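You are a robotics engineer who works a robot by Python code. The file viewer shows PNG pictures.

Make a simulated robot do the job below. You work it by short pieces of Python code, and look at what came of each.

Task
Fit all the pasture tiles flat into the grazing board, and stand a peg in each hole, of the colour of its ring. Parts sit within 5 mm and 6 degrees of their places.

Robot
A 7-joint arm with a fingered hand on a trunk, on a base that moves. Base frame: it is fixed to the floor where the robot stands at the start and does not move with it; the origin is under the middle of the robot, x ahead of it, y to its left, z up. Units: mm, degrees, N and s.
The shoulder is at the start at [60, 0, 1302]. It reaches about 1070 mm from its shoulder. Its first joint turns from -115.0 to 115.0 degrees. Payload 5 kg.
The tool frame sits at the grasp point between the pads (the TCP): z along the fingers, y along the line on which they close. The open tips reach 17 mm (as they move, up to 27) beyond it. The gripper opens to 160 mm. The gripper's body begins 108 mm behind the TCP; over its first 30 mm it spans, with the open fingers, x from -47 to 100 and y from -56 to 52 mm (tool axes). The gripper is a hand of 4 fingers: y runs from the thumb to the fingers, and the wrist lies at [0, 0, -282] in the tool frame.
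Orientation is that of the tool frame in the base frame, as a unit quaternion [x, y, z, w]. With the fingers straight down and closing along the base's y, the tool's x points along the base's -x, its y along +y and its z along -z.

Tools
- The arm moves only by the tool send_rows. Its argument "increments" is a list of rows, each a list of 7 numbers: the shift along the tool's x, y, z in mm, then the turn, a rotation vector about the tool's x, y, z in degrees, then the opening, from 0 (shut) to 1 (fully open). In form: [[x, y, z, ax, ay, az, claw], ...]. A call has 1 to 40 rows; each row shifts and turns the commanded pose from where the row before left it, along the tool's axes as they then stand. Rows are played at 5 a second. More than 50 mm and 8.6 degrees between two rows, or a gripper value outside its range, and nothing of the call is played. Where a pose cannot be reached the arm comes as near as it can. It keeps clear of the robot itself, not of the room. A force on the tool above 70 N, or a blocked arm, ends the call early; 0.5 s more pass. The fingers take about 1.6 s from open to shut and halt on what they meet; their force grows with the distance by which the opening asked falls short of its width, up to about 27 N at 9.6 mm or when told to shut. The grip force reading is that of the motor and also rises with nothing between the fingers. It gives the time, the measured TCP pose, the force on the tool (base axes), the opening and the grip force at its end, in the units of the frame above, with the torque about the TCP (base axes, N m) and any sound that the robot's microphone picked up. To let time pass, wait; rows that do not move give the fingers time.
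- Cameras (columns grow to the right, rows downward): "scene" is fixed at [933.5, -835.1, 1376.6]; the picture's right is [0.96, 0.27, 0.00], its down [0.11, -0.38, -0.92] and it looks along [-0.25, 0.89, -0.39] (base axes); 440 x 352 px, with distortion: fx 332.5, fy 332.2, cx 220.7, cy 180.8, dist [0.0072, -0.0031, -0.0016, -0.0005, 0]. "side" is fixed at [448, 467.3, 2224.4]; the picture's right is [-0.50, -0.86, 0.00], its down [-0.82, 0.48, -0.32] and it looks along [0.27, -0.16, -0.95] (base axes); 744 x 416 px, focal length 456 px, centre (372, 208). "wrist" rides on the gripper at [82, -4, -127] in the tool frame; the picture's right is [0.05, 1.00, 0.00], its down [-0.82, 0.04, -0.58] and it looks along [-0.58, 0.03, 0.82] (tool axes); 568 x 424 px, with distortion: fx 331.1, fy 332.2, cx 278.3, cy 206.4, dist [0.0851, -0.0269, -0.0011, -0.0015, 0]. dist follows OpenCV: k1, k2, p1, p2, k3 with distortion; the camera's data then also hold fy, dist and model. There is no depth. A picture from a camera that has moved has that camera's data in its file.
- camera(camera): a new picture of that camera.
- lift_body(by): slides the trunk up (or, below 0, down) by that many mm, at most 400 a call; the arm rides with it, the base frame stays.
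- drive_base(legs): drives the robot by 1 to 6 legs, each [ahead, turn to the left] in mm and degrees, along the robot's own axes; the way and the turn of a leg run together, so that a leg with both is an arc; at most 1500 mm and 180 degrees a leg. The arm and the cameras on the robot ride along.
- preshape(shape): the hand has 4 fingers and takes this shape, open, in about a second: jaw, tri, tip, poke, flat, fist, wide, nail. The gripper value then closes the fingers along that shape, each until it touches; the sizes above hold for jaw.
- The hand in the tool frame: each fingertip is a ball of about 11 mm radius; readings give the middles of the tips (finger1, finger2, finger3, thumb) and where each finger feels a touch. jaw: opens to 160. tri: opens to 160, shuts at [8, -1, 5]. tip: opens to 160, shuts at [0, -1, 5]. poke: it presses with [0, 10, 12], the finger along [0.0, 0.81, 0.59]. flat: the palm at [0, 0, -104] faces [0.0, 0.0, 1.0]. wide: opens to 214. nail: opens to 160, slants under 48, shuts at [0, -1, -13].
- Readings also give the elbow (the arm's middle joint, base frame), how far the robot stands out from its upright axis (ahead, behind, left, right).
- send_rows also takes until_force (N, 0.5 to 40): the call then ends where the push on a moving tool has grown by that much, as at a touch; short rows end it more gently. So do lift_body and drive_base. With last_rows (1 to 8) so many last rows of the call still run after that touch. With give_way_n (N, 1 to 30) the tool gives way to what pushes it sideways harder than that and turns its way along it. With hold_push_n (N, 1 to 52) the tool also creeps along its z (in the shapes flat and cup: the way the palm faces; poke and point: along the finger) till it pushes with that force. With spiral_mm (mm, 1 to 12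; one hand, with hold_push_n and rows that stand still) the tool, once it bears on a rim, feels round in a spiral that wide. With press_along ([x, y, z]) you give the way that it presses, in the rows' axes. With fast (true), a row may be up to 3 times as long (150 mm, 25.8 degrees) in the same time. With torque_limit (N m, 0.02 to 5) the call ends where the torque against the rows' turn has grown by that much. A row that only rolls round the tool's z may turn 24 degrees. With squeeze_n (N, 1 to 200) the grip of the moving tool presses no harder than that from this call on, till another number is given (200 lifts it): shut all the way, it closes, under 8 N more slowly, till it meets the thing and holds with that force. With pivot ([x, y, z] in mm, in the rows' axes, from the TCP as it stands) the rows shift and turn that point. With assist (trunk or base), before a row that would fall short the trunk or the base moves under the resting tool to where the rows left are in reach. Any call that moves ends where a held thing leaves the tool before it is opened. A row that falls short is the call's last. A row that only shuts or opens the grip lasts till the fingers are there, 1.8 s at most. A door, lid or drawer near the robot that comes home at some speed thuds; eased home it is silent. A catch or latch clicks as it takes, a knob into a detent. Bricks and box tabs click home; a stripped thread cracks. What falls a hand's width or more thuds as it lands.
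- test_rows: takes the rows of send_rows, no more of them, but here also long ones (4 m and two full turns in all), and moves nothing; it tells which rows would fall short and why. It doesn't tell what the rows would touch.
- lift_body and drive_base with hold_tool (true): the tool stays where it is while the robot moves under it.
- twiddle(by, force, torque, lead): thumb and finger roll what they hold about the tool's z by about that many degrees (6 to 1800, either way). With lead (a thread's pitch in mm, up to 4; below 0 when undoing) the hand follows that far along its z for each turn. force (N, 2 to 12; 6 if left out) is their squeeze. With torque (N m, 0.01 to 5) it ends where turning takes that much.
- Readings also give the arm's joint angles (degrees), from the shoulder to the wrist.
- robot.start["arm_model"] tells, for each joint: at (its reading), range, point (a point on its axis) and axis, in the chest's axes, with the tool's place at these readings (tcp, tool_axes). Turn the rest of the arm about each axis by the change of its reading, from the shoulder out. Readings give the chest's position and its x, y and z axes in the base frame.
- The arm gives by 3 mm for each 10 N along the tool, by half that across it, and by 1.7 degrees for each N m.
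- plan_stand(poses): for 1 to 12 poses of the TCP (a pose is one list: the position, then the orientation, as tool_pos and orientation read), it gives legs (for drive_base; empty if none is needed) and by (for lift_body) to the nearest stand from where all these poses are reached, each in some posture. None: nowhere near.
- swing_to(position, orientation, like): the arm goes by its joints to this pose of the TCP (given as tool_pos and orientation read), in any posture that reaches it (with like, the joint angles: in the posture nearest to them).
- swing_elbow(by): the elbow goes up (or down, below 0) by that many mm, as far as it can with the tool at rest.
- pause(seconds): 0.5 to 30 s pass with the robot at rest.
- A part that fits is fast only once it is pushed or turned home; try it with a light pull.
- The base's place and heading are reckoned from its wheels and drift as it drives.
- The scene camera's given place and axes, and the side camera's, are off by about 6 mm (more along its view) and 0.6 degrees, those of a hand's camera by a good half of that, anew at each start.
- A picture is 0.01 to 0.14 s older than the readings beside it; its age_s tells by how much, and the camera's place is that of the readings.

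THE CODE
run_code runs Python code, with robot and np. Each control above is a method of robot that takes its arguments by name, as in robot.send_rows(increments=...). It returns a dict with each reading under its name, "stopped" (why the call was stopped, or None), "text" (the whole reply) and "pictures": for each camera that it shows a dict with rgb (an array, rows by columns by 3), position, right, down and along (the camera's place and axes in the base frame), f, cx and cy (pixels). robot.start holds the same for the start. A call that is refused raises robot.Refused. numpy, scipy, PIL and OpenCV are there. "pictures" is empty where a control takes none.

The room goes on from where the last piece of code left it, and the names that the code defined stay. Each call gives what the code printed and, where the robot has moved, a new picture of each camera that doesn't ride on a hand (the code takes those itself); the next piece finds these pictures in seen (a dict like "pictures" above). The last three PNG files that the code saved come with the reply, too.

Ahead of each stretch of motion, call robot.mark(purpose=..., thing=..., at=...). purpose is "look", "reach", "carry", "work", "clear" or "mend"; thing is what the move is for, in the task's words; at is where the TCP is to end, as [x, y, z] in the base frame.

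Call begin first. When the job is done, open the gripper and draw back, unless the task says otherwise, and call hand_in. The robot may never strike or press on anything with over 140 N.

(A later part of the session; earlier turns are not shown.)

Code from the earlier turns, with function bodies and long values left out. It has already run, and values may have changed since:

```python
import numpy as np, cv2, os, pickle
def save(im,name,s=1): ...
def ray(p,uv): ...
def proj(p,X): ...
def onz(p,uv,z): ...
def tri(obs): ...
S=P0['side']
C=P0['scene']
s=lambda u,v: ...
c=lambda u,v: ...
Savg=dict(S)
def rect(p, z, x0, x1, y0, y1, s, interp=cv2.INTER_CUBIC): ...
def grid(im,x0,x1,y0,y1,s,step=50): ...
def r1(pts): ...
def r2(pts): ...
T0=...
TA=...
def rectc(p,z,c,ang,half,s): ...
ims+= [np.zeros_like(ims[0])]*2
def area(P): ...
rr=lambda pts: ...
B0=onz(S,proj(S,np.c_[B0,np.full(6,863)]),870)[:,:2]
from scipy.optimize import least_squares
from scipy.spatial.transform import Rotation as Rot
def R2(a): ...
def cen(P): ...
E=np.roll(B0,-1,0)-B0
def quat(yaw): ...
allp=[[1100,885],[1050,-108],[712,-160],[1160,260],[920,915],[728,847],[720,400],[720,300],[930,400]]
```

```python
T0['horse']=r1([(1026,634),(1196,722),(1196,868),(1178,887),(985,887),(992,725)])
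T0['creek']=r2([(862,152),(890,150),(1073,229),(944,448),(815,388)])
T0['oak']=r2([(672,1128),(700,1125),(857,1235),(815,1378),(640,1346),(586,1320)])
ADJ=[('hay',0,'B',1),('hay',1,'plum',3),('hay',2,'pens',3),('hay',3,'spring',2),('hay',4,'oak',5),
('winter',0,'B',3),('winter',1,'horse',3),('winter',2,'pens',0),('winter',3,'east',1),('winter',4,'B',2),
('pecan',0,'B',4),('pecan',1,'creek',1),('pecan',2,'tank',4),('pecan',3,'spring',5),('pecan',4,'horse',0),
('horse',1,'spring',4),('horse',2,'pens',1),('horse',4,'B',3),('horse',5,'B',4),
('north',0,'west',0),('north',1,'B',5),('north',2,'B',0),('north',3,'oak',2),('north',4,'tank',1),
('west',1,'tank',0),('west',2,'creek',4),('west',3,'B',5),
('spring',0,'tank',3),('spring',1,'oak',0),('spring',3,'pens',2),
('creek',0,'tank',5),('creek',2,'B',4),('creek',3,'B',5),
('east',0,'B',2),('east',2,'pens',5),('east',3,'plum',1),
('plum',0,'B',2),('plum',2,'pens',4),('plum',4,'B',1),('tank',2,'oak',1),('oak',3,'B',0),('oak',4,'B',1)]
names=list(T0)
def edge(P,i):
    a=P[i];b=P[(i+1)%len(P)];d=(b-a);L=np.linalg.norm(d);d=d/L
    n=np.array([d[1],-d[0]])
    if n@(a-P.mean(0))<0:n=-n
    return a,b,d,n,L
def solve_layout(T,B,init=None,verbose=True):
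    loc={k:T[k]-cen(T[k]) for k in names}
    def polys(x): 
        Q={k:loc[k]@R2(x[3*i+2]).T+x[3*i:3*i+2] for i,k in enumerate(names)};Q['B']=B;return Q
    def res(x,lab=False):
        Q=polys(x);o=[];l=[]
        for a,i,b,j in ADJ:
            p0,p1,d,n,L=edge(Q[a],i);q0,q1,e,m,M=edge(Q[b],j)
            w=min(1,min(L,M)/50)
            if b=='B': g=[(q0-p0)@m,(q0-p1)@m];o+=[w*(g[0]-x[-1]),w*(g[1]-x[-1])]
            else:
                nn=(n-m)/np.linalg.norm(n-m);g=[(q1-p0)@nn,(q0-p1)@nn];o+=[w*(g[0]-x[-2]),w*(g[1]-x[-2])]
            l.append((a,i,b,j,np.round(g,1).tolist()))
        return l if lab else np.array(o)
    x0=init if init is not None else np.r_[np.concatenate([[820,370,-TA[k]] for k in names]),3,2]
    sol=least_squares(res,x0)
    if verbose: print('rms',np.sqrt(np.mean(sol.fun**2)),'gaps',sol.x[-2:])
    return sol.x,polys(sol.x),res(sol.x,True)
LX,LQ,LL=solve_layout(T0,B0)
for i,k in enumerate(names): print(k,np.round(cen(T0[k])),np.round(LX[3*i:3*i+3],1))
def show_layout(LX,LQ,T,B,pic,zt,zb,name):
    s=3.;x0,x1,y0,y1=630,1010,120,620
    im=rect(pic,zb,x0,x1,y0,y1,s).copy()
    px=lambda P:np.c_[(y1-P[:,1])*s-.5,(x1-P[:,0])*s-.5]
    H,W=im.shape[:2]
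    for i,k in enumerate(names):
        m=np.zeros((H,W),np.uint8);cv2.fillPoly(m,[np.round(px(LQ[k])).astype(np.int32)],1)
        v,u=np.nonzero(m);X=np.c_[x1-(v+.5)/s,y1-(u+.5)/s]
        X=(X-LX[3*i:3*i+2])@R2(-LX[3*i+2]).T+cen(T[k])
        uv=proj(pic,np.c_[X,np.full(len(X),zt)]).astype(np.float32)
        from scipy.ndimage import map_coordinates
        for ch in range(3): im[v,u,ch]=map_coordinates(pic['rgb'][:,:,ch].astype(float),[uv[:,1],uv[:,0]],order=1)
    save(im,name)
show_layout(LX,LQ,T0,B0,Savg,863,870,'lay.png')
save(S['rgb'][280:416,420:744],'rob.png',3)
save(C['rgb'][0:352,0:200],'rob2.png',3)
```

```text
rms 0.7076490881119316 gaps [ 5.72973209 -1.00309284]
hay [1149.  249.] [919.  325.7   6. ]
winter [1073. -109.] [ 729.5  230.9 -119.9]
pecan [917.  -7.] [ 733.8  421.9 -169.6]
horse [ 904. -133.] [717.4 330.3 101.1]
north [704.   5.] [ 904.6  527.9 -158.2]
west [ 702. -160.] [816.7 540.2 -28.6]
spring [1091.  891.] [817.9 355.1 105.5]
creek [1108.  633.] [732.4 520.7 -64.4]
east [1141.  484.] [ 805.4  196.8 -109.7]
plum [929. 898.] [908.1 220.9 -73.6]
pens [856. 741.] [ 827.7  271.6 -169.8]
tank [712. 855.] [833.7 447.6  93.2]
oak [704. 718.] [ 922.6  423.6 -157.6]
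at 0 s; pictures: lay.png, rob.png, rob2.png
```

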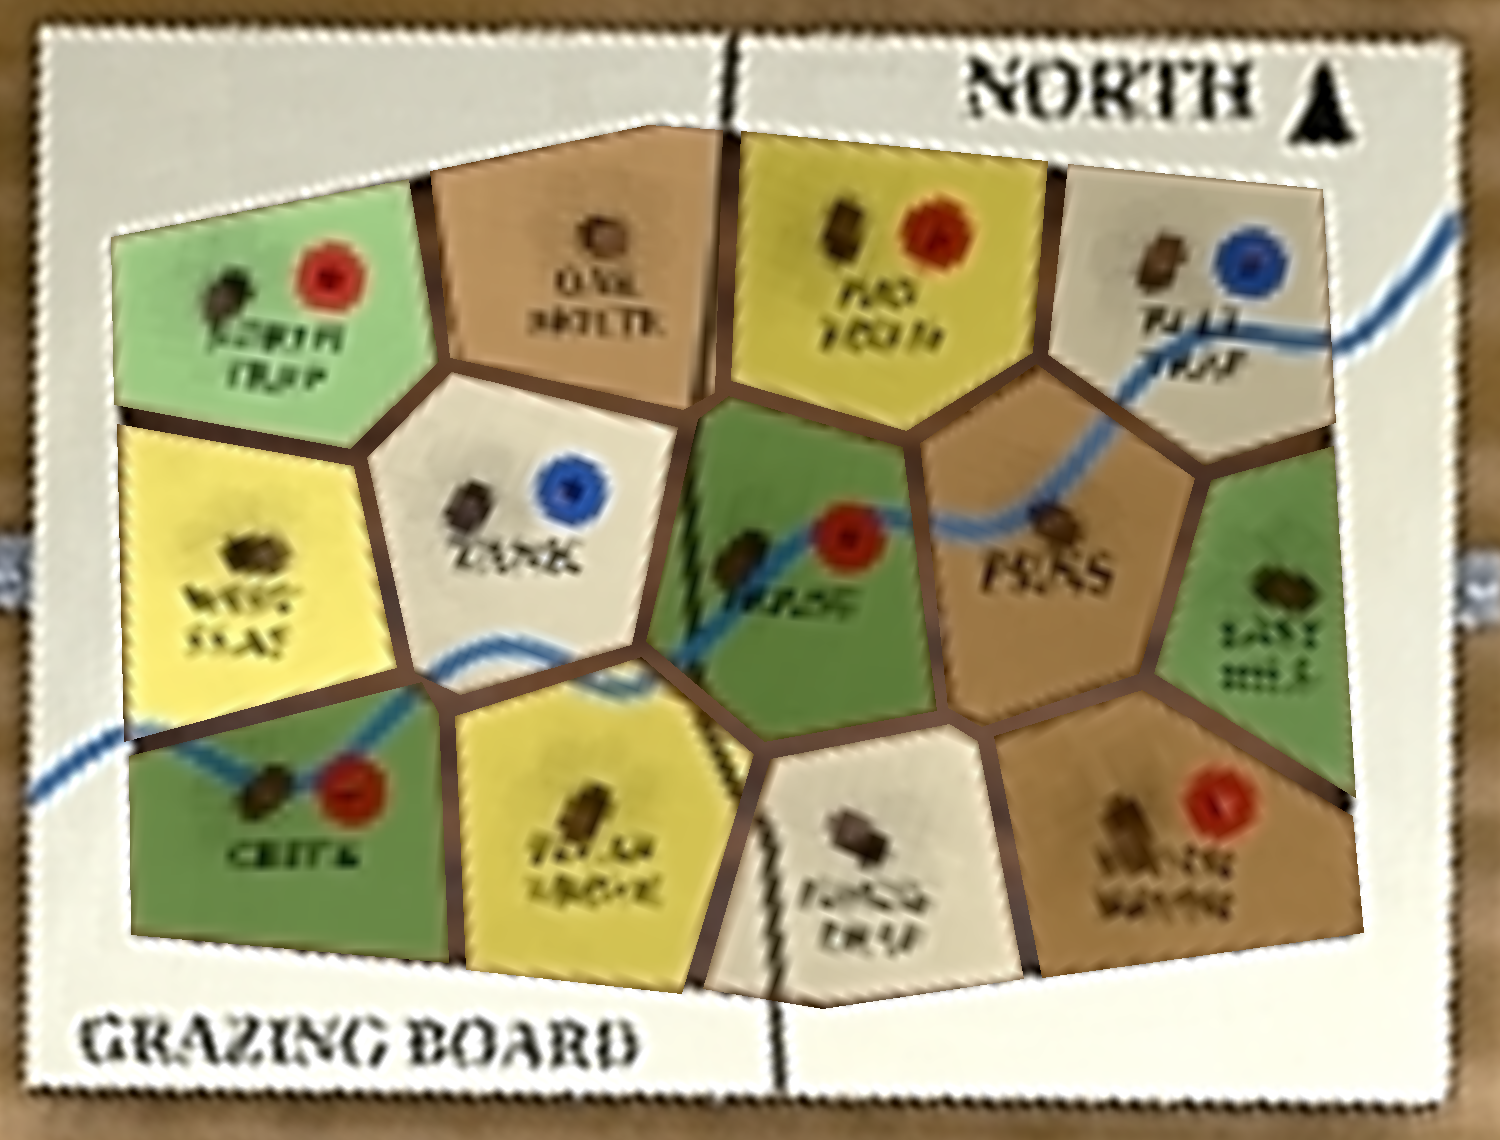

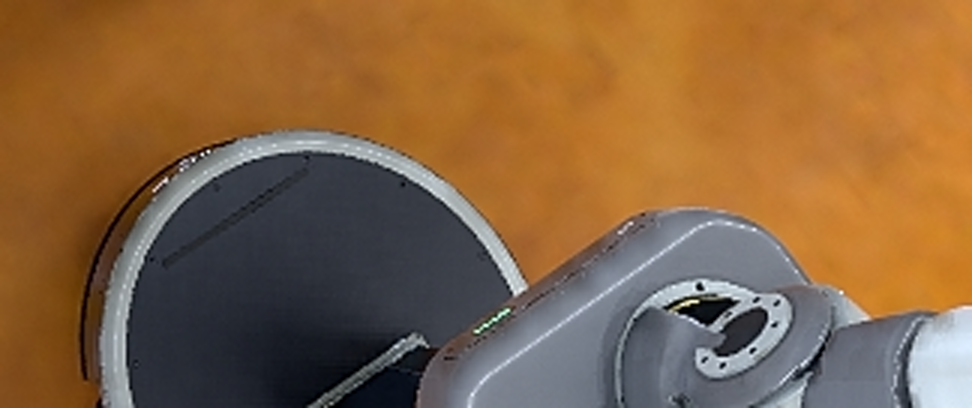

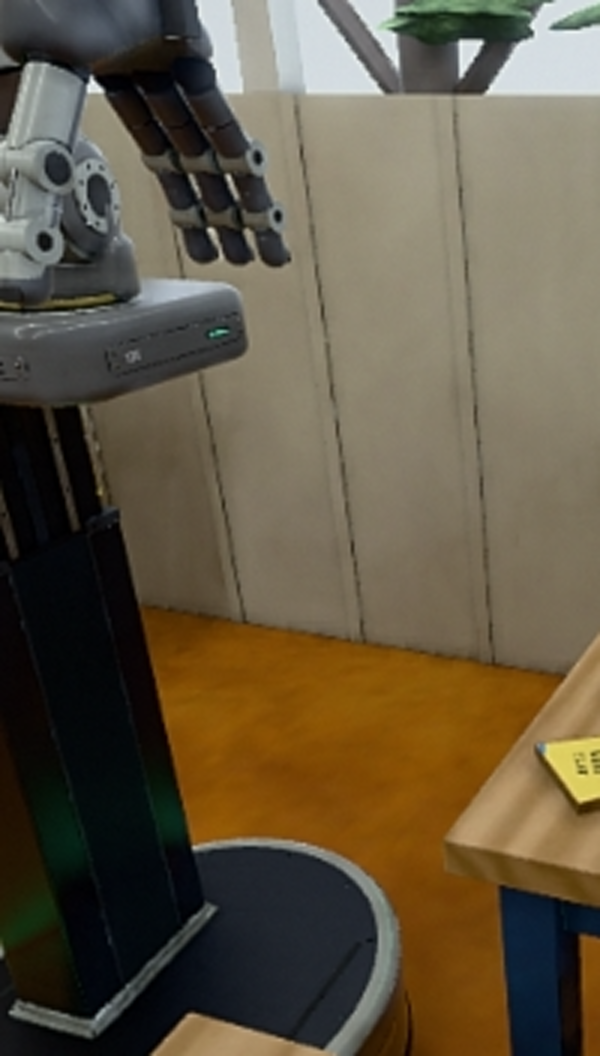

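```python
print(tri([(S,(420+640/3,280+215/3)),(C,(120/3,300/3))]), tri([(S,(420+493/3,280+320/3)),(C,(219/3,332/3))]))
AM=robot.start['arm_model']
last=robot.start
def Rt(yaw): return Rot.from_euler('z',yaw,degrees=True)*Rot.from_quat([0,1,0,0])
def pose_of(r): return np.array(r['tool_pos'],float),Rot.from_quat(r['orientation'])
def yaw_of(R):
    m=R.as_matrix();return np.degrees(np.arctan2(m[1,1]*0+(-m[0,1]-m[1,0]),(m[1,1]-m[0,0])))
def mkrows(p,R,seq):
    rows=[]
    for q,Q,g in seq:
        q=np.array(q,float)
        rows.append([*R.inv().apply(q-p),*(R.inv()*Q).as_rotvec(degrees=True),float(g)]);p,R=q,Q
    return [[float(x) for x in r] for r in rows]
def fk(q):
    R=Rot.identity();t=np.zeros(3);pts=[]
    for i in range(7):
        a=np.array(AM['axis'][i]);a=a/np.linalg.norm(a);pt=np.array(AM['point'][i])
        pts.append(R.apply(pt)+t)
        Ri=Rot.from_rotvec(a*np.radians(q[i]-AM['at'][i]))
        t=t+R.apply(pt-Ri.apply(pt));R=R*Ri
    return R.apply(AM['tcp'])+t,R*Rot.from_matrix(np.array(AM['tool_axes']).T),pts
p,R=pose_of(last)
for bx in (340,380,420):
  for nm,pt,by in [('hay',(1158,262),200),('winter',(1055,-110),200),('horseP',(728,335),200),('horse',(905,-142),200),('north',(690,-5),200),('winterP',(735,240),200),('spring',(1103,880),560),('creekP',(745,530),560),('peg',(1055,130),560)]:
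    q=np.array([pt[0]-bx,pt[1]-by,885])
    rows=mkrows(p,R,[(q+[0,0,100],Rt(0),1),(q,Rt(0),1)])
    print(bx,nm,robot.test_rows(increments=rows)['text'].replace('\n',' | '))
```

```text
(array([ 175.09563805,  -29.63794061, 1207.06781157]), [array([5.2, 1.5]), array([3.7, 1.3])]) (array([ 167.5346616 ,   94.29466538, 1156.13309563]), [array([-0.1, -0. ]), array([-0., -0.])])
340 hay every row is in reach | fingertips at the last pose, as now bent (base frame): [[789.0, 149.0, 877.0], [819.0, 149.0, 877.0], [849.0, 149.0, 877.0], [819.0, -33.0, 880.0]]
340 winter every row is in reach | fingertips at the last pose, as now bent (base frame): [[685.0, -223.0, 878.0], [715.0, -223.0, 878.0], [745.0, -223.0, 878.0], [715.0, -405.0, 881.0]]
340 horseP every row is in reach | fingertips at the last pose, as now bent (base frame): [[359.0, 223.0, 877.0], [389.0, 223.0, 877.0], [419.0, 223.0, 877.0], [389.0, 41.0, 880.0]]
340 horse every row is in reach | fingertips at the last pose, as now bent (base frame): [[535.0, -254.0, 878.0], [565.0, -254.0, 878.0], [595.0, -254.0, 878.0], [565.0, -436.0, 881.0]]
340 north every row is in reach | fingertips at the last pose, as now bent (base frame): [[321.0, -117.0, 877.0], [351.0, -117.0, 877.0], [381.0, -117.0, 877.0], [350.0, -299.0, 881.0]]
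340 winterP every row is in reach | fingertips at the last pose, as now bent (base frame): [[366.0, 128.0, 877.0], [396.0, 128.0, 877.0], [426.0, 128.0, 877.0], [396.0, -54.0, 880.0]]
340 spring every row is in reach | fingertips at the last pose, as now bent (base frame): [[735.0, 407.0, 876.0], [765.0, 407.0, 876.0], [795.0, 407.0, 876.0], [764.0, 225.0, 880.0]]
340 creekP every row is in reach | fingertips at the last pose, as now bent (base frame): [[376.0, 58.0, 877.0], [406.0, 58.0, 877.0], [436.0, 58.0, 877.0], [406.0, -124.0, 880.0]]
340 peg would fall short: row 2 (row 2: the arm is stretched; short by 80.0 mm and 0.0 degrees; the last pose is in reach with the trunk moved by -100.0 mm; with assist the robot looks for a place from which the rows are in reach) | fingertips at the last pose, as now bent (base frame): [[685.0, -343.0, 878.0], [715.0, -343.0, 878.0], [745.0, -343.0, 878.0], [714.0, -525.0, 881.0]]
380 hay every row is in reach | fingertips at the last pose, as now bent (base frame): [[749.0, 149.0, 877.0], [779.0, 149.0, 877.0], [809.0, 149.0, 877.0], [779.0, -33.0, 880.0]]
380 winter every row is in reach | fingertips at the last pose, as now bent (base frame): [[645.0, -222.0, 878.0], [675.0, -223.0, 878.0], [705.0, -223.0, 878.0], [675.0, -405.0, 881.0]]
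380 horseP every row is in reach | fingertips at the last pose, as now bent (base frame): [[319.0, 223.0, 877.0], [349.0, 223.0, 877.0], [379.0, 223.0, 877.0], [349.0, 41.0, 880.0]]
380 horse every row is in reach | fingertips at the last pose, as now bent (base frame): [[495.0, -254.0, 878.0], [525.0, -254.0, 878.0], [555.0, -254.0, 878.0], [525.0, -436.0, 881.0]]
380 north every row is in reach | fingertips at the last pose, as now bent (base frame): [[281.0, -117.0, 877.0], [311.0, -117.0, 877.0], [341.0, -117.0, 877.0], [310.0, -299.0, 881.0]]
380 winterP every row is in reach | fingertips at the last pose, as now bent (base frame): [[326.0, 128.0, 877.0], [356.0, 128.0, 877.0], [386.0, 128.0, 877.0], [356.0, -54.0, 880.0]]
380 spring every row is in reach | fingertips at the last pose, as now bent (base frame): [[695.0, 407.0, 876.0], [725.0, 407.0, 876.0], [755.0, 407.0, 876.0], [724.0, 225.0, 880.0]]
380 creekP every row is in reach | fingertips at the last pose, as now bent (base frame): [[336.0, 58.0, 877.0], [366.0, 58.0, 877.0], [396.0, 58.0, 877.0], [366.0, -124.0, 880.0]]
380 peg every row is in reach | fingertips at the last pose, as now bent (base frame): [[645.0, -342.0, 878.0], [675.0, -343.0, 878.0], [705.0, -343.0, 878.0], [674.0, -525.0, 881.0]]
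420 hay every row is in reach | fingertips at the last pose, as now bent (base frame): [[709.0, 149.0, 877.0], [739.0, 149.0, 877.0], [769.0, 149.0, 877.0], [739.0, -33.0, 880.0]]
420 winter every row is in reach | fingertips at the last pose, as now bent (base frame): [[605.0, -222.0, 878.0], [635.0, -222.0, 878.0], [665.0, -223.0, 878.0], [635.0, -404.0, 881.0]]
420 horseP would fall short: row 1, 2 (row 1: joint 4 at its end (1 is at the shoulder); short by 172.0 mm and 0.0 degrees; another posture of the arm reaches the last pose; with assist the robot looks for a place from which the rows are in reach) | fingertips at the last pose, as now bent (base frame): [[279.0, 223.0, 877.0], [309.0, 223.0, 877.0], [339.0, 223.0, 877.0], [309.0, 41.0, 880.0]]
420 horse every row is in reach | fingertips at the last pose, as now bent (base frame): [[455.0, -254.0, 878.0], [485.0, -254.0, 878.0], [515.0, -254.0, 878.0], [485.0, -436.0, 881.0]]
420 north every row is in reach | fingertips at the last pose, as now bent (base frame): [[241.0, -116.0, 877.0], [271.0, -116.0, 877.0], [301.0, -117.0, 877.0], [270.0, -298.0, 881.0]]
420 winterP would fall short: row 1, 2 (row 1: joint 4 at its end (1 is at the shoulder); short by 129.0 mm and 0.0 degrees; the last pose is in reach with the trunk moved by 50.0 mm; with assist the robot looks for a place from which the rows are in reach) | fingertips at the last pose, as now bent (base frame): [[286.0, 128.0, 877.0], [316.0, 128.0, 877.0], [346.0, 128.0, 877.0], [316.0, -54.0, 880.0]]
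420 spring every row is in reach | fingertips at the last pose, as now bent (base frame): [[655.0, 408.0, 876.0], [685.0, 407.0, 876.0], [715.0, 407.0, 876.0], [684.0, 225.0, 880.0]]
420 creekP would fall short: row 1, 2 (row 1: joint 4 at its end (1 is at the shoulder); short by 78.0 mm and 0.0 degrees; another posture of the arm reaches the last pose; with assist the robot looks for a place from which the rows are in reach) | fingertips at the last pose, as now bent (base frame): [[296.0, 58.0, 877.0], [326.0, 58.0, 877.0], [356.0, 58.0, 877.0], [326.0, -124.0, 880.0]]
420 peg every row is in reach | fingertips at the last pose, as now bent (base frame): [[605.0, -342.0, 878.0], [635.0, -342.0, 878.0], [665.0, -343.0, 878.0], [634.0, -524.0, 881.0]]
at 0 s; pictures: scene, side
```

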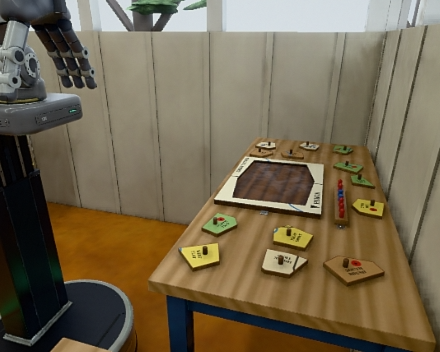

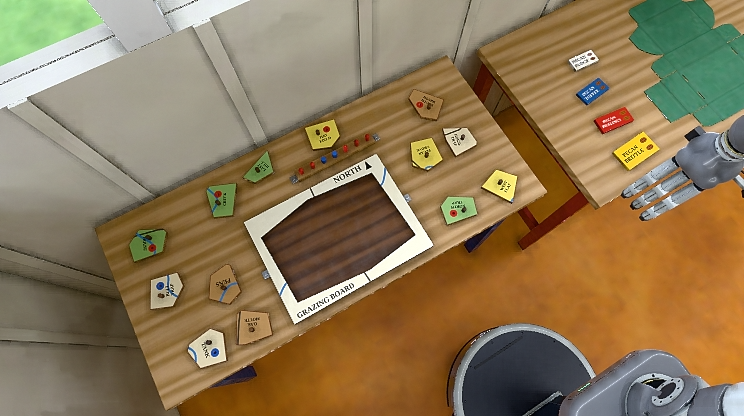

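```python
robot.mark(purpose='reach',thing='pasture tile WINTER RANGE',at=[1055,-110,885])
r=robot.preshape(shape='tip');print(r['text'])
th=2*np.degrees(np.arctan2(170,372));Rr=372/(2*np.sin(np.radians(th)));L=Rr*np.radians(th)
r=robot.drive_base(legs=[[float(L),float(th)],[float(L),float(-th)]]);print(r['text']);last=r
PICS=[]
def wp(tag='',stand='A'):
    rr=robot.camera(camera='wrist');p=dict(rr['pictures']['wrist'])
    p['tp']=np.array(last['tool_pos'],float);p['tq']=np.array(last['orientation'],float);p['tips']=last['fingertips'];p['w']=last['gripper_width'];p['tag']=tag;p['stand']=stand;p['q']=last['joint angles']
    PICS.append(p);return p
p=wp('A0');save(p['rgb'],'w.png',2)
print({a:b for a,b in p.items() if a!='rgb'})
```

```text
time: 0.9
tool_pos: [433.9, -285.6, 1292.6]
orientation: [-0.001, 1.0, 0.001, 0.0]
ft_force: [0.1, 0.0, 0.8]
ft_torque: [0.02, -0.04, -0.02]
gripper_width: 159.8
grip_force: 0.2
shape: tip
fingertips: [[29.7, 123.0, -14.0], [0.0, 90.4, 7.4], [-29.7, 122.8, -14.3], [0.0, -92.3, 4.4]]
joint angles: [77.2, 10.3, 44.4, 103.7, -31.1, 81.8, -144.0]
elbow: [109.2, -88.0, 1679.0]
trunk travel left (down, up): [-911.0, 79.0]
robot x, y, heading: [-2.8, -2.0, -0.0]
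stands out: [501.0, 302.0, 345.0, 395.0]
chest position: [-0.2, -0.1, 1301.1]
chest axes: [[1.0, 0.0, 0.0], [0.0, 1.0, 0.0], [0.0, 0.0, 1.0]]
time: 6.0
tool_pos: [809.5, -122.7, 1291.9]
orientation: [0.008, 1.0, 0.001, 0.0]
ft_force: [0.0, 0.6, 1.0]
ft_torque: [-0.02, 0.05, 0.02]
gripper_width: 159.8
grip_force: 0.1
shape: tip
fingertips: [[29.8, 122.3, -11.9], [-0.3, 90.3, 6.0], [-30.1, 121.6, -12.3], [0.0, -92.3, 4.4]]
joint angles: [77.1, 10.3, 44.3, 103.7, -31.1, 81.9, -143.9]
elbow: [489.3, 81.5, 1677.9]
trunk travel left (down, up): [-911.0, 79.0]
robot x, y, heading: [377.1, 169.0, -0.8]
stands out: [502.0, 302.0, 345.0, 395.0]
chest position: [378.8, 170.7, 1302.2]
chest axes: [[0.9999, -0.0148, -0.0004], [0.0148, 0.9999, 0.0001], [0.0004, -0.0001, 1.0]]
{'position': array([ 728.1, -125.6, 1420.3]), 'right': array([-3.710e-02,  9.993e-01, -1.000e-04]), 'down': array([0.8163, 0.0304, 0.5768]), 'along': array([ 0.5765,  0.0214, -0.8168]), 'f': 331.1, 'cx': 278.3, 'cy': 206.4, 'fy': 332.2, 'dist': array([ 0.0851, -0.0269, -0.0011, -0.0015,  0.    ]), 'model': 'radial', 'age_s': 0.119, 'tp': array([ 809.5, -122.7, 1291.9]), 'tq': array([0.008, 1.   , 0.001, 0.   ]), 'tips': [[29.8, 122.3, -11.9], [-0.3, 90.3, 6.0], [-30.1, 121.6, -12.3], [0.0, -92.3, 4.4]], 'w': 159.8, 'tag': 'A0', 'stand': 'A', 'q': [77.1, 10.3, 44.3, 103.7, -31.1, 81.9, -143.9]}
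at 6 s; pictures: scene, side, w.png
```

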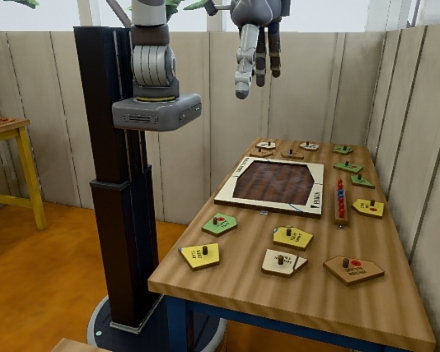

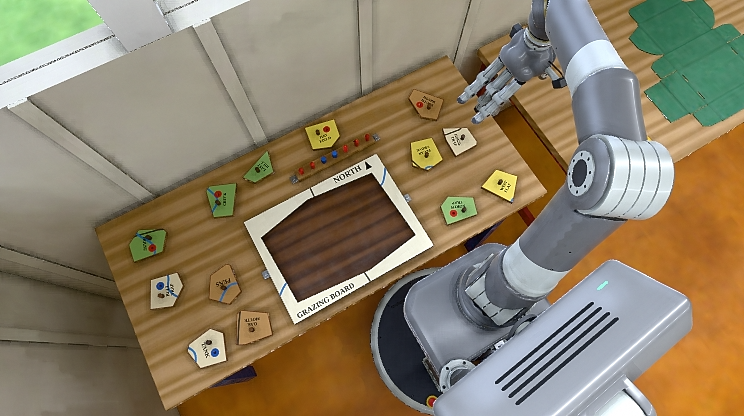

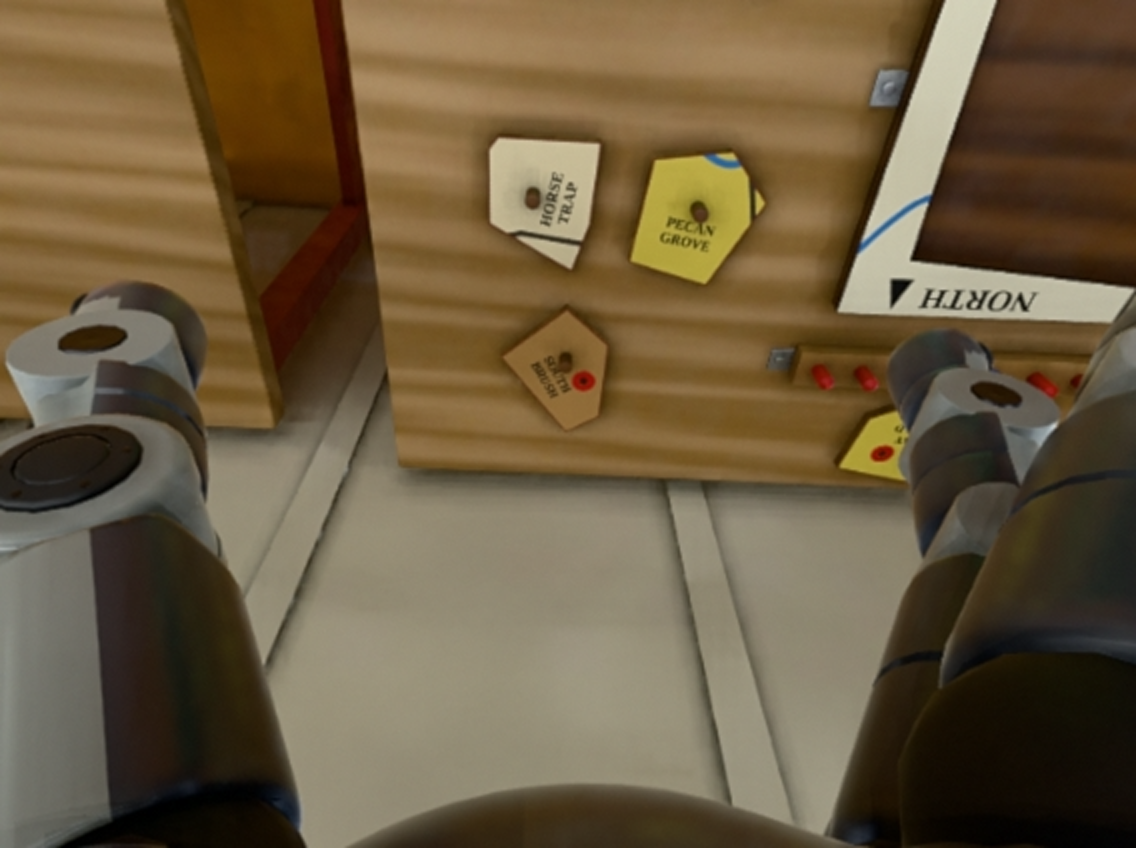

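```python
print(onz(PICS[0],[(566/2,358/2)],883),onz(PICS[0],[(584/2,381/2)],863))
from scipy.interpolate import PchipInterpolator
G=1.0
def plan(wps,g=None,vmax=42,wmax=8.0,start=None,gspan=(0,1),ease=True):
    """wps: list of (x,y,z,yaw) ; yaw is continuous with YAW. Smooth path, eased."""
    p0,R0=pose_of(last) if start is None else start
    y0=yaw_of(R0);y0+=360*np.round((YAW-y0)/360)
    tilt=(R0*Rt(y0).inv()).as_rotvec()
    W=np.array([[*p0,y0]]+[list(w) for w in wps],float)
    d=np.maximum(np.linalg.norm(np.diff(W[:,:3],axis=0),axis=1)/vmax,np.abs(np.diff(W[:,3]))/wmax)+1e-3
    t=np.r_[0,np.cumsum(d)]
    f=PchipInterpolator(t,W) if len(W)>2 else (lambda x:W[0]+np.outer(x/t[-1],W[1]-W[0]))
    D=f(np.linspace(0,t[-1],600))
    dd=np.maximum(np.linalg.norm(np.diff(D[:,:3],axis=0),axis=1)/vmax,np.abs(np.diff(D[:,3]))/wmax)+1e-7
    cs=np.r_[0,np.cumsum(dd)];tot=cs[-1]
    n=max(1,int(np.ceil(tot+(1.2 if ease and tot>.3 else 0))))
    w=np.ones(n)
    if ease and n>=3: w[0]=.55;w[-1]=.4
    while tot*w.max()/w.sum()>1.0: w=np.insert(w,len(w)//2,1.)
    u=np.cumsum(w)/w.sum()
    g0=G;g1=G if g is None else g
    seq=[]
    for x in u:
        v=[np.interp(x*tot,cs,D[:,j]) for j in range(4)]
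        a=np.clip((x-gspan[0])/(gspan[1]-gspan[0]),0,1)
        seq.append((v[:3],Rot.from_rotvec(tilt*(1-x))*Rt(v[3]),g0+(g1-g0)*a))
    return mkrows(p0,R0,seq)
YAW=0.
def brief(r):
    p,R=pose_of(r);y=yaw_of(R);y+=360*np.round((YAW-y)/360)
    tilt=(R*Rt(y).inv()).as_rotvec(degrees=True)
    print('t',r['time'],'pos',p,'yaw %.2f'%y,'tilt',np.round(tilt[:2],2),'F',r['ft_force'],'w',r['gripper_width'],'gf',r['grip_force'],'q',r['joint angles'],'stop',r['stopped'])
    known=('time','tool_pos','orientation','ft_force','ft_torque','gripper_width','grip_force','shape','fingertips','joint angles','elbow','trunk travel','robot x','stands out','chest')
    ex=[l for l in r['text'].split('\n') if not l.startswith(known)]
    if ex: print('   ',ex)
def go(wps,g=None,test=True,**kw):
    global last,G,YAW
    pk={k:kw.pop(k) for k in ('vmax','wmax','gspan','ease') if k in kw}
    rows=plan(wps,g,**pk)
    if test:
        t=robot.test_rows(increments=rows)['text']
        if not t.startswith('every row is in reach'): raise RuntimeError(t)
    last=robot.send_rows(increments=rows,**kw)
    if g is not None:G=g
    YAW=wps[-1][3];brief(last);return last
robot.mark(purpose='reach',thing='pasture tile SOUTH BRUSH',at=[1053,-110,882])
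go([(940,-115,1080,0)],g=0.75);p=wp('A1');save(p['rgb'],'w1.png',2)
go([(1040,-110,945,0)],g=0.35);p=wp('A2');save(p['rgb'],'w2.png',2)
print(last['fingertips'])
```

```text
[[1044.32460298 -105.03643881  883.        ]] [[1081.7987115   -85.15116089  863.        ]]
t 8.2 pos [ 940.9 -116.1 1080.9] yaw 0.00 tilt [-0.11  0.  ] F [0.3, 0.2, -0.3] w 118.9 gf 0.0 q [55.0, 40.9, 36.0, 96.1, -45.7, 61.6, -114.9] stop None
    ["joints allow a turn about the tool's z of: [360.0, -60.0]"]
t 9.9 pos [1037.8 -109.   944.6] yaw 0.00 tilt [-0.11  0.  ] F [0.0, -0.5, 0.5] w 58.7 gf 3.7 q [41.7, 62.4, 29.2, 75.6, -50.1, 59.2, -110.6] stop None
    ["joints allow a turn about the tool's z of: [360.0, -70.0]"]
[[30.3, 119.2, -9.6], [-0.3, 36.3, 5.9], [-29.9, 119.1, -9.1], [0.4, -44.9, 4.2]]
at 10 s; pictures: scene, side, w1.png, w2.png
```

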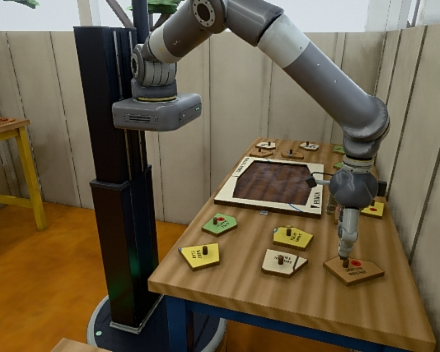

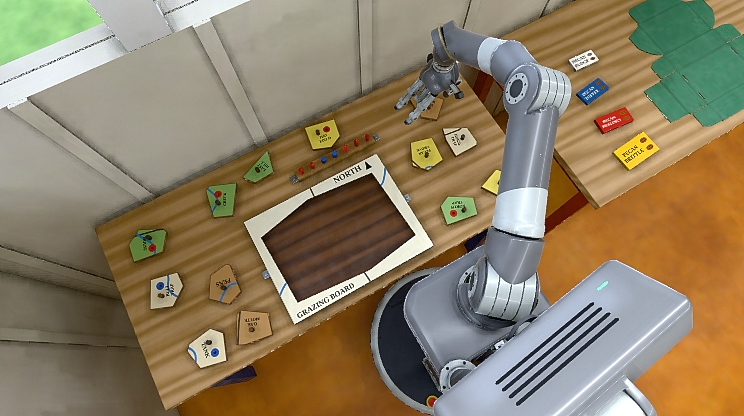

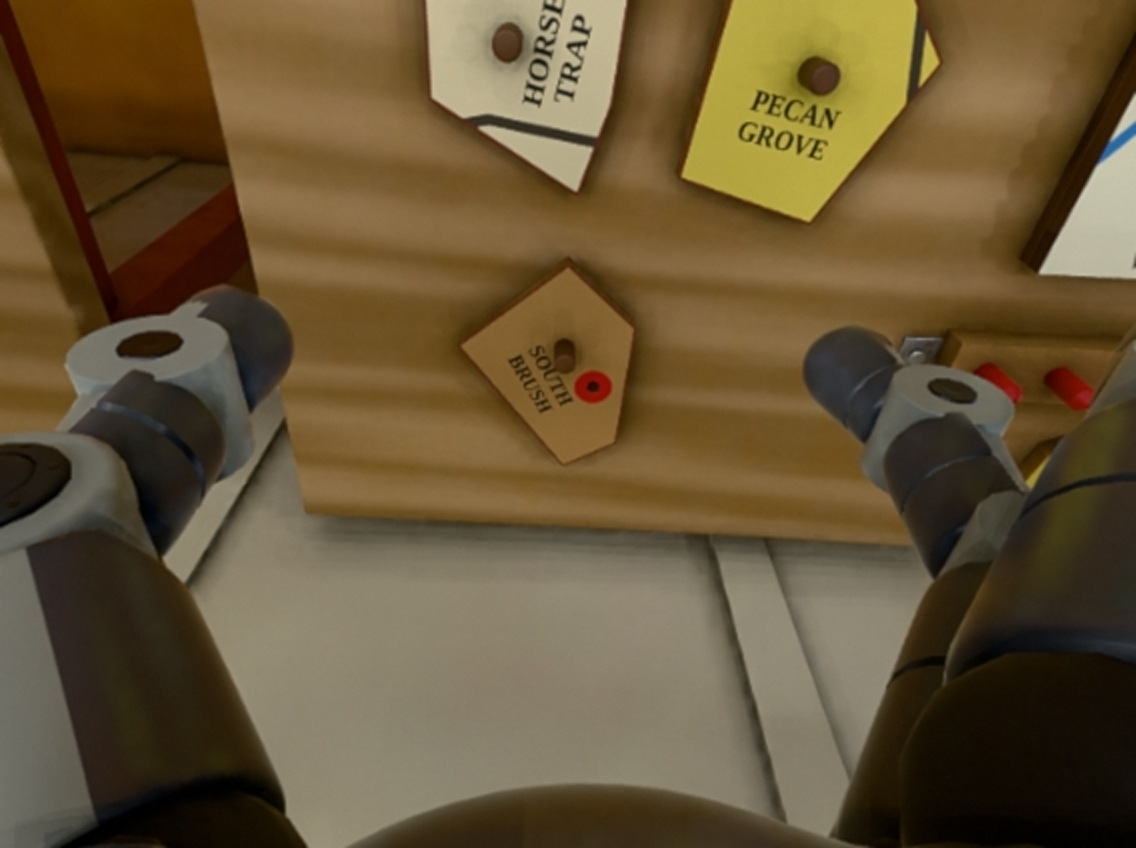

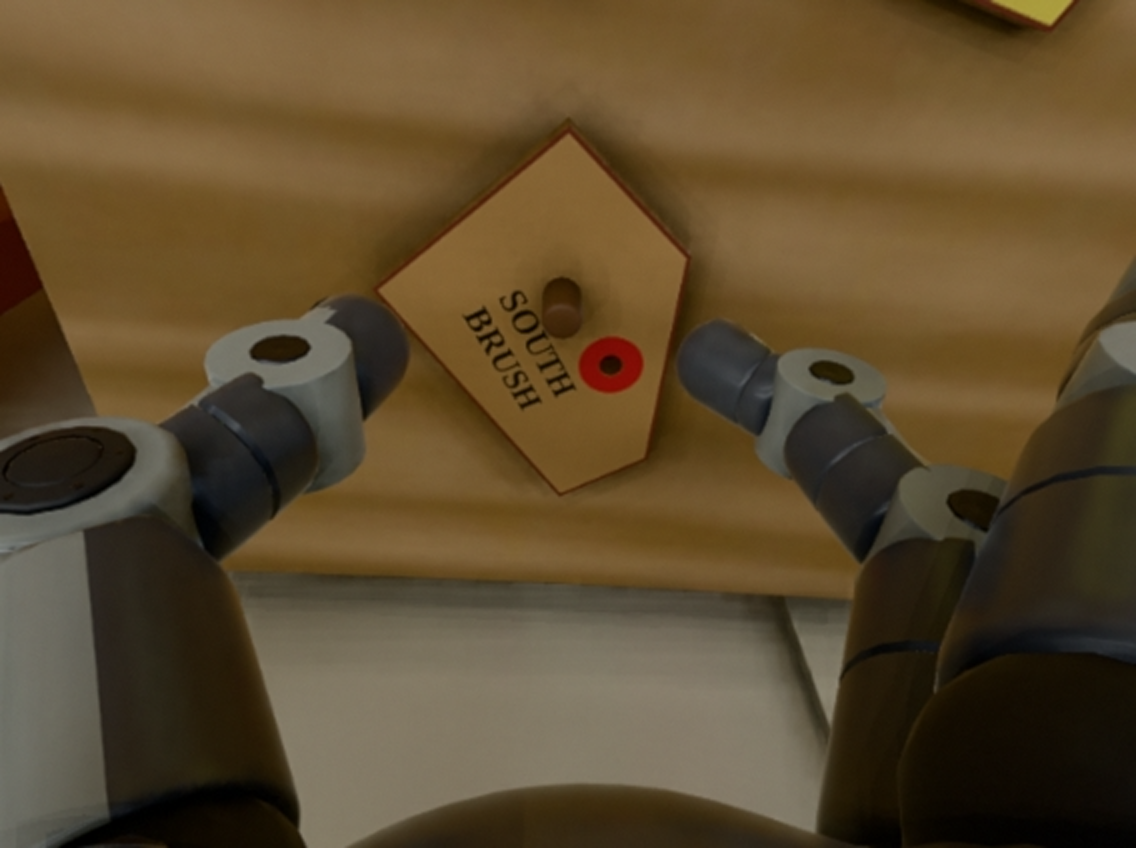

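```python
save(PICS[2]['rgb'][50:260,180:360],'z1.png',6)
save(PICS[1]['rgb'][0:220,330:568],'z2.png',5)
save(PICS[0]['rgb'][0:250,400:568],'z3.png',5)
h=lambda u,v:((u+.5)/2-.5,(v+.5)/2-.5)
print(tri([(PICS[0],h(584,381)),(PICS[1],h(593,386)),(PICS[2],h(611,365))]))
print(tri([(PICS[0],h(584,381)),(PICS[1],h(593,386)),(PICS[2],h(611,365)),(S,s(1049,224))]))
```

```text
(array([1080.99854599,  -86.1324215 ,  862.94419112]), [array([-0.2, -0.1]), array([ 0. , -0.4]), array([0.5, 1. ])])
(array([1078.30574487,  -86.680765  ,  867.81471834]), [array([-0.3,  0.1]), array([-0.1, -0.1]), array([0.6, 1.2]), array([0. , 0.3])])
at 10 s; pictures: z1.png, z2.png, z3.png
```

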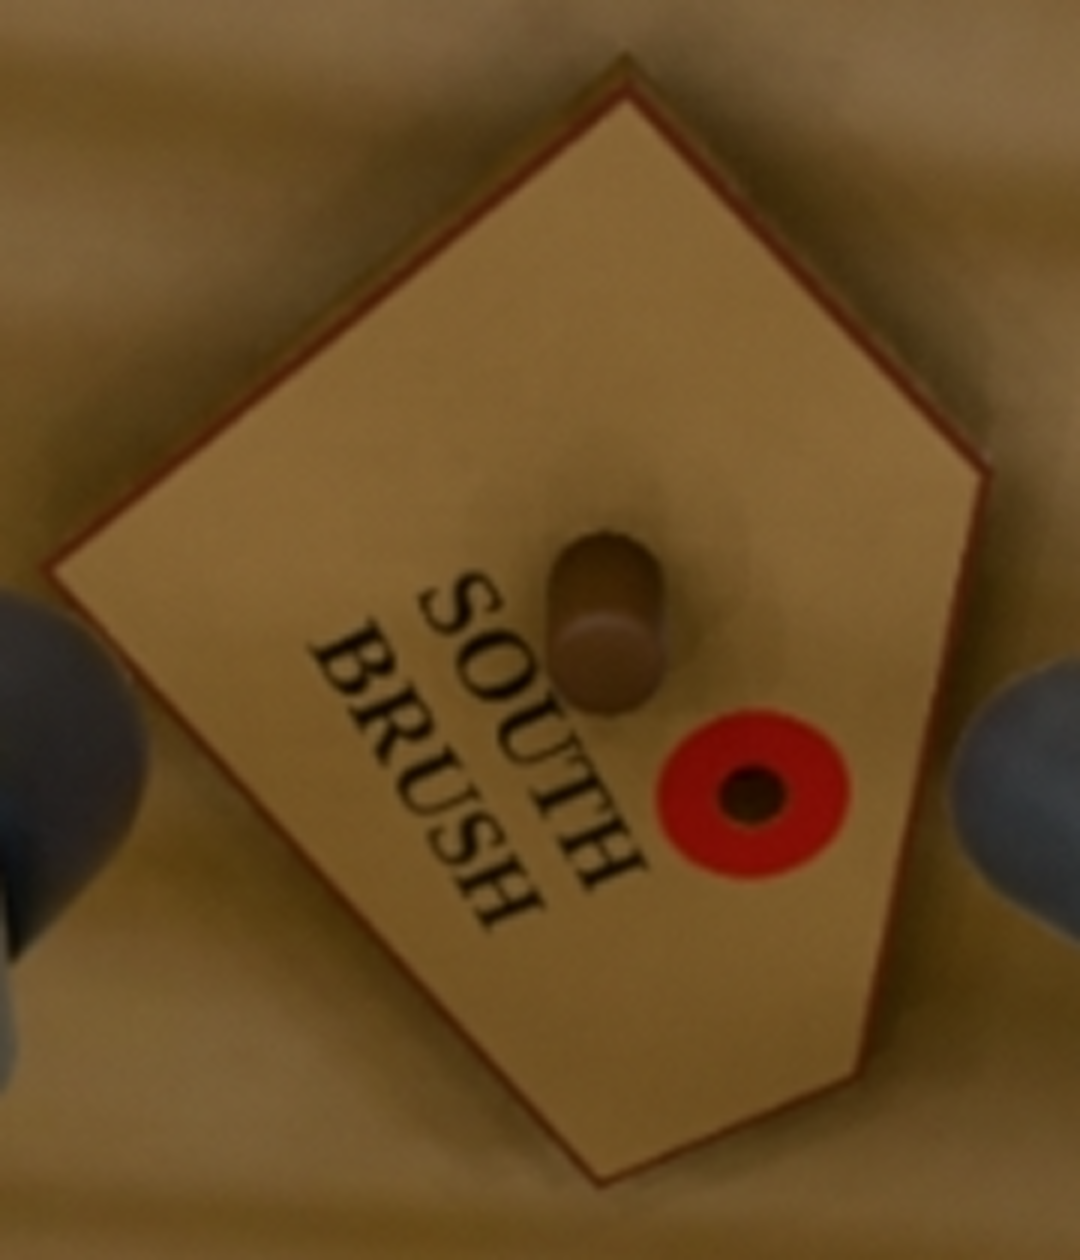

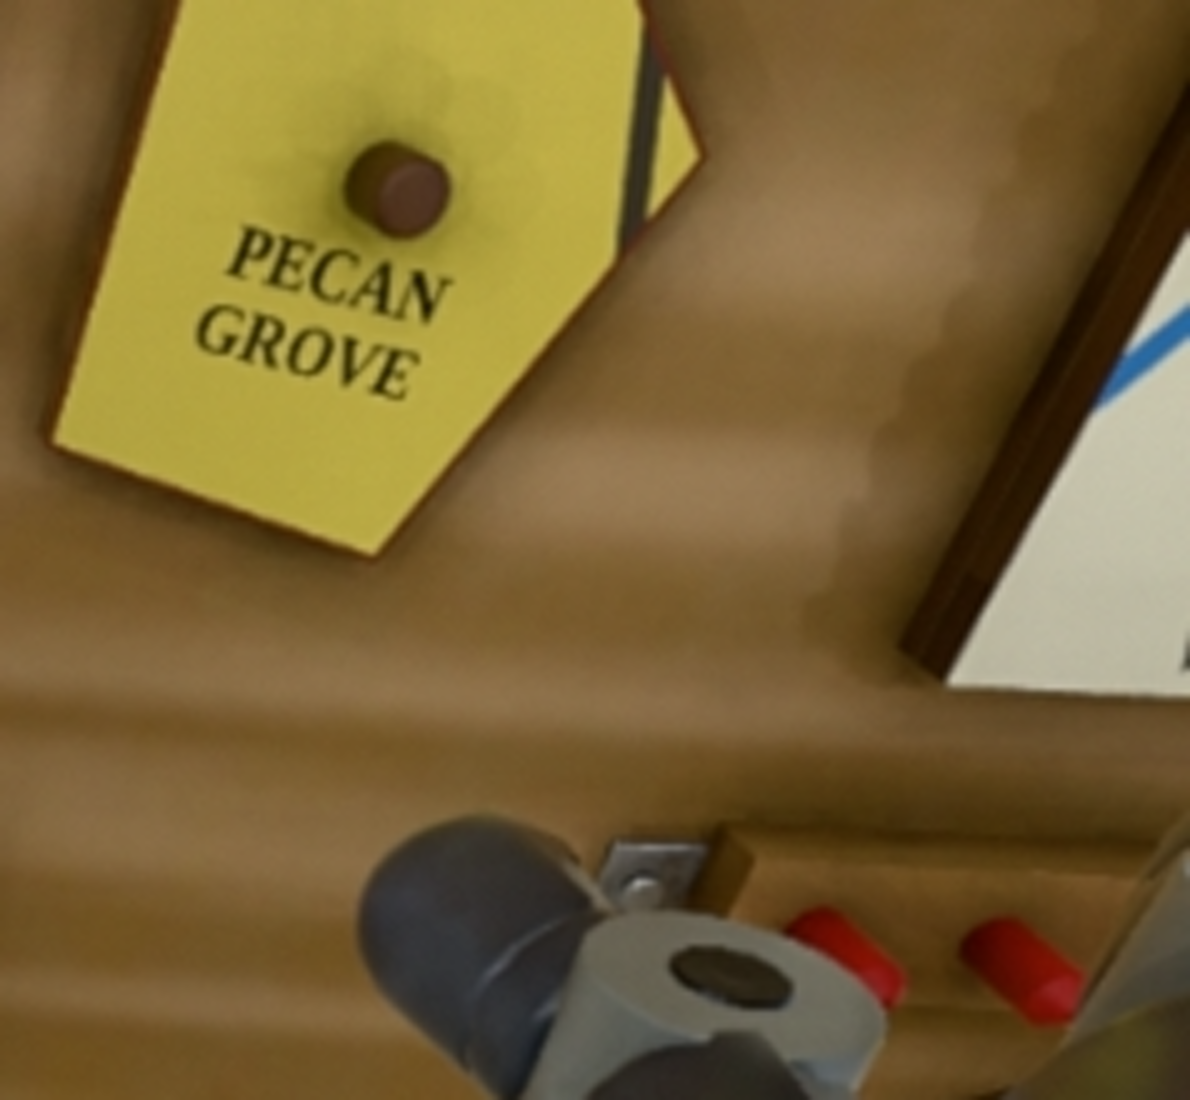

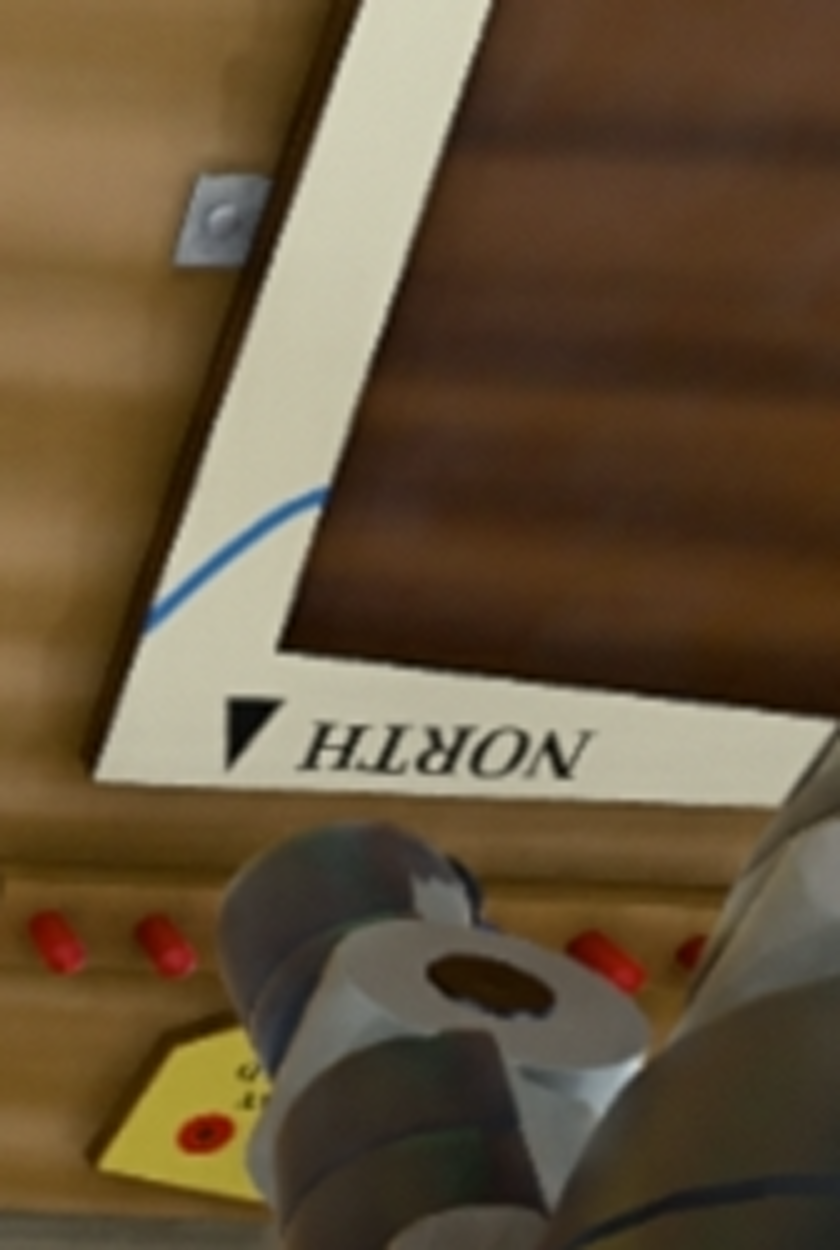

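```python
src=r'''
from scipy.ndimage import map_coordinates, gaussian_filter1d
from scipy.sparse import lil_matrix
def camR(p):
    M=np.c_[p['right'],p['down'],p['along']];U,_,Vt=np.linalg.svd(M);return U@Vt
def setcam(p,R,t):
    q=dict(p);q['right'],q['down'],q['along']=R[:,0],R[:,1],R[:,2];q['position']=t;return q
def rv(v): return cv2.Rodrigues(np.radians(np.asarray(v,float)))[0]
def normpts(p,uv):
    K=np.array([[p['f'],0,p['cx']],[0,p.get('fy',p['f']),p['cy']],[0,0,1]])
    return cv2.undistortPointsIter(np.asarray(uv,float).reshape(-1,1,2),K,np.array(p.get('dist',np.zeros(5)),float),None,None,(3,50,1e-9)).reshape(-1,2)
def samp(im,uv):
    return np.stack([map_coordinates(im[:,:,c],[uv[...,1],uv[...,0]],order=3,mode='nearest',prefilter=False) for c in range(3)],-1)
def spl(p):
    if 'spl' not in p:
        from scipy.ndimage import spline_filter
        p['spl']=np.stack([spline_filter(p['rgb'][:,:,c].astype(float),3) for c in range(3)],-1)
    return p['spl']
def toolpts(p,X):
    return p['tp']+Rot.from_quat(p['tq']).apply(np.atleast_2d(X))
def handmask(p):
    if 'mask' in p: return p['mask']
    H,W=p['rgb'].shape[:2];m=np.zeros((H,W),np.uint8)
    if 'tips' in p:
        tp=np.array(p['tips'])
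        def chain(pts,rad):
            for (a,b,ra,rb) in zip(pts[:-1],pts[1:],rad[:-1],rad[1:]):
                for s in np.linspace(0,1,14):
                    X=toolpts(p,np.array(a)*(1-s)+np.array(b)*s)[0];d=X-p['position'];z=d@p['along']
                    if z<25 or np.hypot(d@p['right'],d@p['down'])>1.5*z: continue
                    uv=proj(p,X)[0];cv2.circle(m,(int(uv[0]),int(uv[1])),int((ra*(1-s)+rb*s)*p['f']/z*(np.linalg.norm(d)/z)**.5+3),1,-1)
        f=tp[1];t=tp[3]
        chain([f,[0,f[1]*.85+24,-18],[0,f[1]*.55+45,-48],[0,50,-100]],[13,19,20,20])
        chain([t,[0,t[1]*.9-18,-22],[0,t[1]*.5-48,-62],[0,-45,-110]],[14,22,27,28])
        for k in (0,2): chain([tp[k],[tp[k][0],95,-45],[tp[k][0],50,-105]],[14,19,20])
        m[380:]=1
    p['mask']=m;return m
def find_edge(p,cam,A,B,nout,win=3.0,margin=2.5,ref=None,extra=None):
    """A,B: 3d ends, nout: 3d direction from the bright face outward. returns image points"""
    im=spl(p);H,W=im.shape[:2];msk=handmask(p)
    z=np.array([(X-cam['position'])@cam['along'] for X in (A,B)])
    if z.max()<40: return None
    L=np.linalg.norm(B-A);sc=max(z.mean(),120)/cam['f']
    n=int(np.clip(L/sc/1.2,6,160));mg=min(max(margin,1.3*sc),L*.3)
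    s=np.linspace(mg/L,1-mg/L,n);X=A+np.outer(s,B-A)
    d=X-cam['position'];zz=d@cam['along'];ok=(zz>40)&(np.hypot(d@cam['right'],d@cam['down'])<1.15*zz)
    X=X[ok]
    if len(X)<4: return None
    uv=proj(cam,X);tg=proj(cam,X+(B-A)/L*.5)-uv;tg/=np.linalg.norm(tg,axis=1,keepdims=True)
    nn=np.c_[tg[:,1],-tg[:,0]];sg=np.sign(np.sum(nn*(proj(cam,X+nout*.5)-uv),1));nn*=sg[:,None]
    mg2=win+4
    ok=(uv[:,0]>mg2)&(uv[:,0]<W-mg2)&(uv[:,1]>mg2)&(uv[:,1]<H-mg2)
    uv,nn=uv[ok],nn[ok]
    if len(uv)<4: return None
    ok=msk[uv[:,1].astype(int),uv[:,0].astype(int)]==0
    if extra is not None: ok&=extra[uv[:,1].astype(int),uv[:,0].astype(int)]==0
    uv,nn=uv[ok],nn[ok]
    if len(uv)<4: return None
    st=.2;o=np.arange(-win-2,win+2.01,st)
    pr=samp(im,uv[:,None,:]+o[None,:,None]*nn[:,None,:])
    lum=pr@np.array([.3,.55,.15]);g=-gaussian_filter1d(lum,1.5,axis=1,order=1)/st
    out=[]
    for i in range(len(uv)):
        gi=g[i];cand=[j for j in range(10,len(o)-10) if gi[j]>=gi[j-1] and gi[j]>gi[j+1] and gi[j]>4]
        if not cand: continue
        mx=max(gi[j] for j in cand)
        for j in cand:
            if gi[j]<.5*mx: continue
            cin=pr[i,max(0,j-10):j-7].mean(0)
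            if ref is not None:
                a=cin/cin.sum();b=np.array(ref)/np.sum(ref)
                if np.abs(a-b).max()>.06 or cin.sum()<.45*np.sum(ref): continue
            dj=.5*(gi[j-1]-gi[j+1])/(gi[j-1]-2*gi[j]+gi[j+1])
            out.append(uv[i]+(o[j]+dj*st)*nn[i]);break
    if len(out)<max(4,.3*len(uv)): return None
    out=np.array(out);N=normpts(p,out)*p['f']
    # robust line
    best=None;rs=np.random.RandomState(0)
    for it in range(60):
        i,j=rs.choice(len(N),2,replace=False);d=N[j]-N[i];l=np.linalg.norm(d)
        if l<2: continue
        e=np.abs((N-N[i])@np.array([d[1],-d[0]])/l);sc_=np.sum(np.minimum(e,.7)**2)
        if best is None or sc_<best[0]: best=(sc_,e<.7)
    if best is None or best[1].sum()<max(4,.5*len(N)): return None
    M=N[best[1]];c0=M.mean(0);d=np.linalg.svd(M-c0)[2][0];tt=(M-c0)@d
    return dict(n=np.array([c0-d*tt.std(),c0+d*tt.std()])/p['f'],cnt=len(M),uv=out[best[1]])
def facecolor(p,cam,P,z):
    c=P.mean(0);pts=np.vstack([c+(P-c)*f for f in (.6,.75)]+[c+((P+np.roll(P,1,0))/2-c)*f for f in (.6,.8)])
    X=np.c_[pts,np.full(len(pts),z)] if P.shape[1]==2 else pts
    d=X-cam['position'];zz=d@cam['along'];ok=(zz>40)&(np.hypot(d@cam['right'],d@cam['down'])<1.15*zz)
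    if ok.sum()<2: return None
    uv=proj(cam,X[ok]);H,W=p['rgb'].shape[:2]
    uv=uv[(uv[:,0]>1)&(uv[:,0]<W-2)&(uv[:,1]>1)&(uv[:,1]<H-2)].astype(int)
    uv=uv[handmask(p)[uv[:,1],uv[:,0]]==0]
    if len(uv)<3: return None
    return np.median(p['rgb'][uv[:,1],uv[:,0]].astype(float),0)
'''
exec(src)
for i in (1,2):
    p=PICS[i];im=cv2.resize(p['rgb'],None,fx=2,fy=2,interpolation=cv2.INTER_CUBIC).copy()
    m=cv2.resize(handmask(p),None,fx=2,fy=2,interpolation=cv2.INTER_NEAREST)
    cv2.drawContours(im,cv2.findContours(m,cv2.RETR_LIST,cv2.CHAIN_APPROX_NONE)[0],-1,(0,255,255),1)
    for tp in p['tips']:
        X=toolpts(p,tp)[0];d=X-p['position'];d/=np.linalg.norm(d);a=np.cross(d,[0,0,1]);a/=np.linalg.norm(a);b=np.cross(d,a)
        t=np.linspace(0,2*np.pi,60)
        for u in proj(p,X+11*(np.outer(np.cos(t),a)+np.outer(np.sin(t),b))): cv2.circle(im,(int(u[0]*2+.5),int(u[1]*2+.5)),1,(0,255,0),-1)
    save(im,f'm{i}.png')
```

```text
at 10 s; pictures: m1.png, m2.png
```

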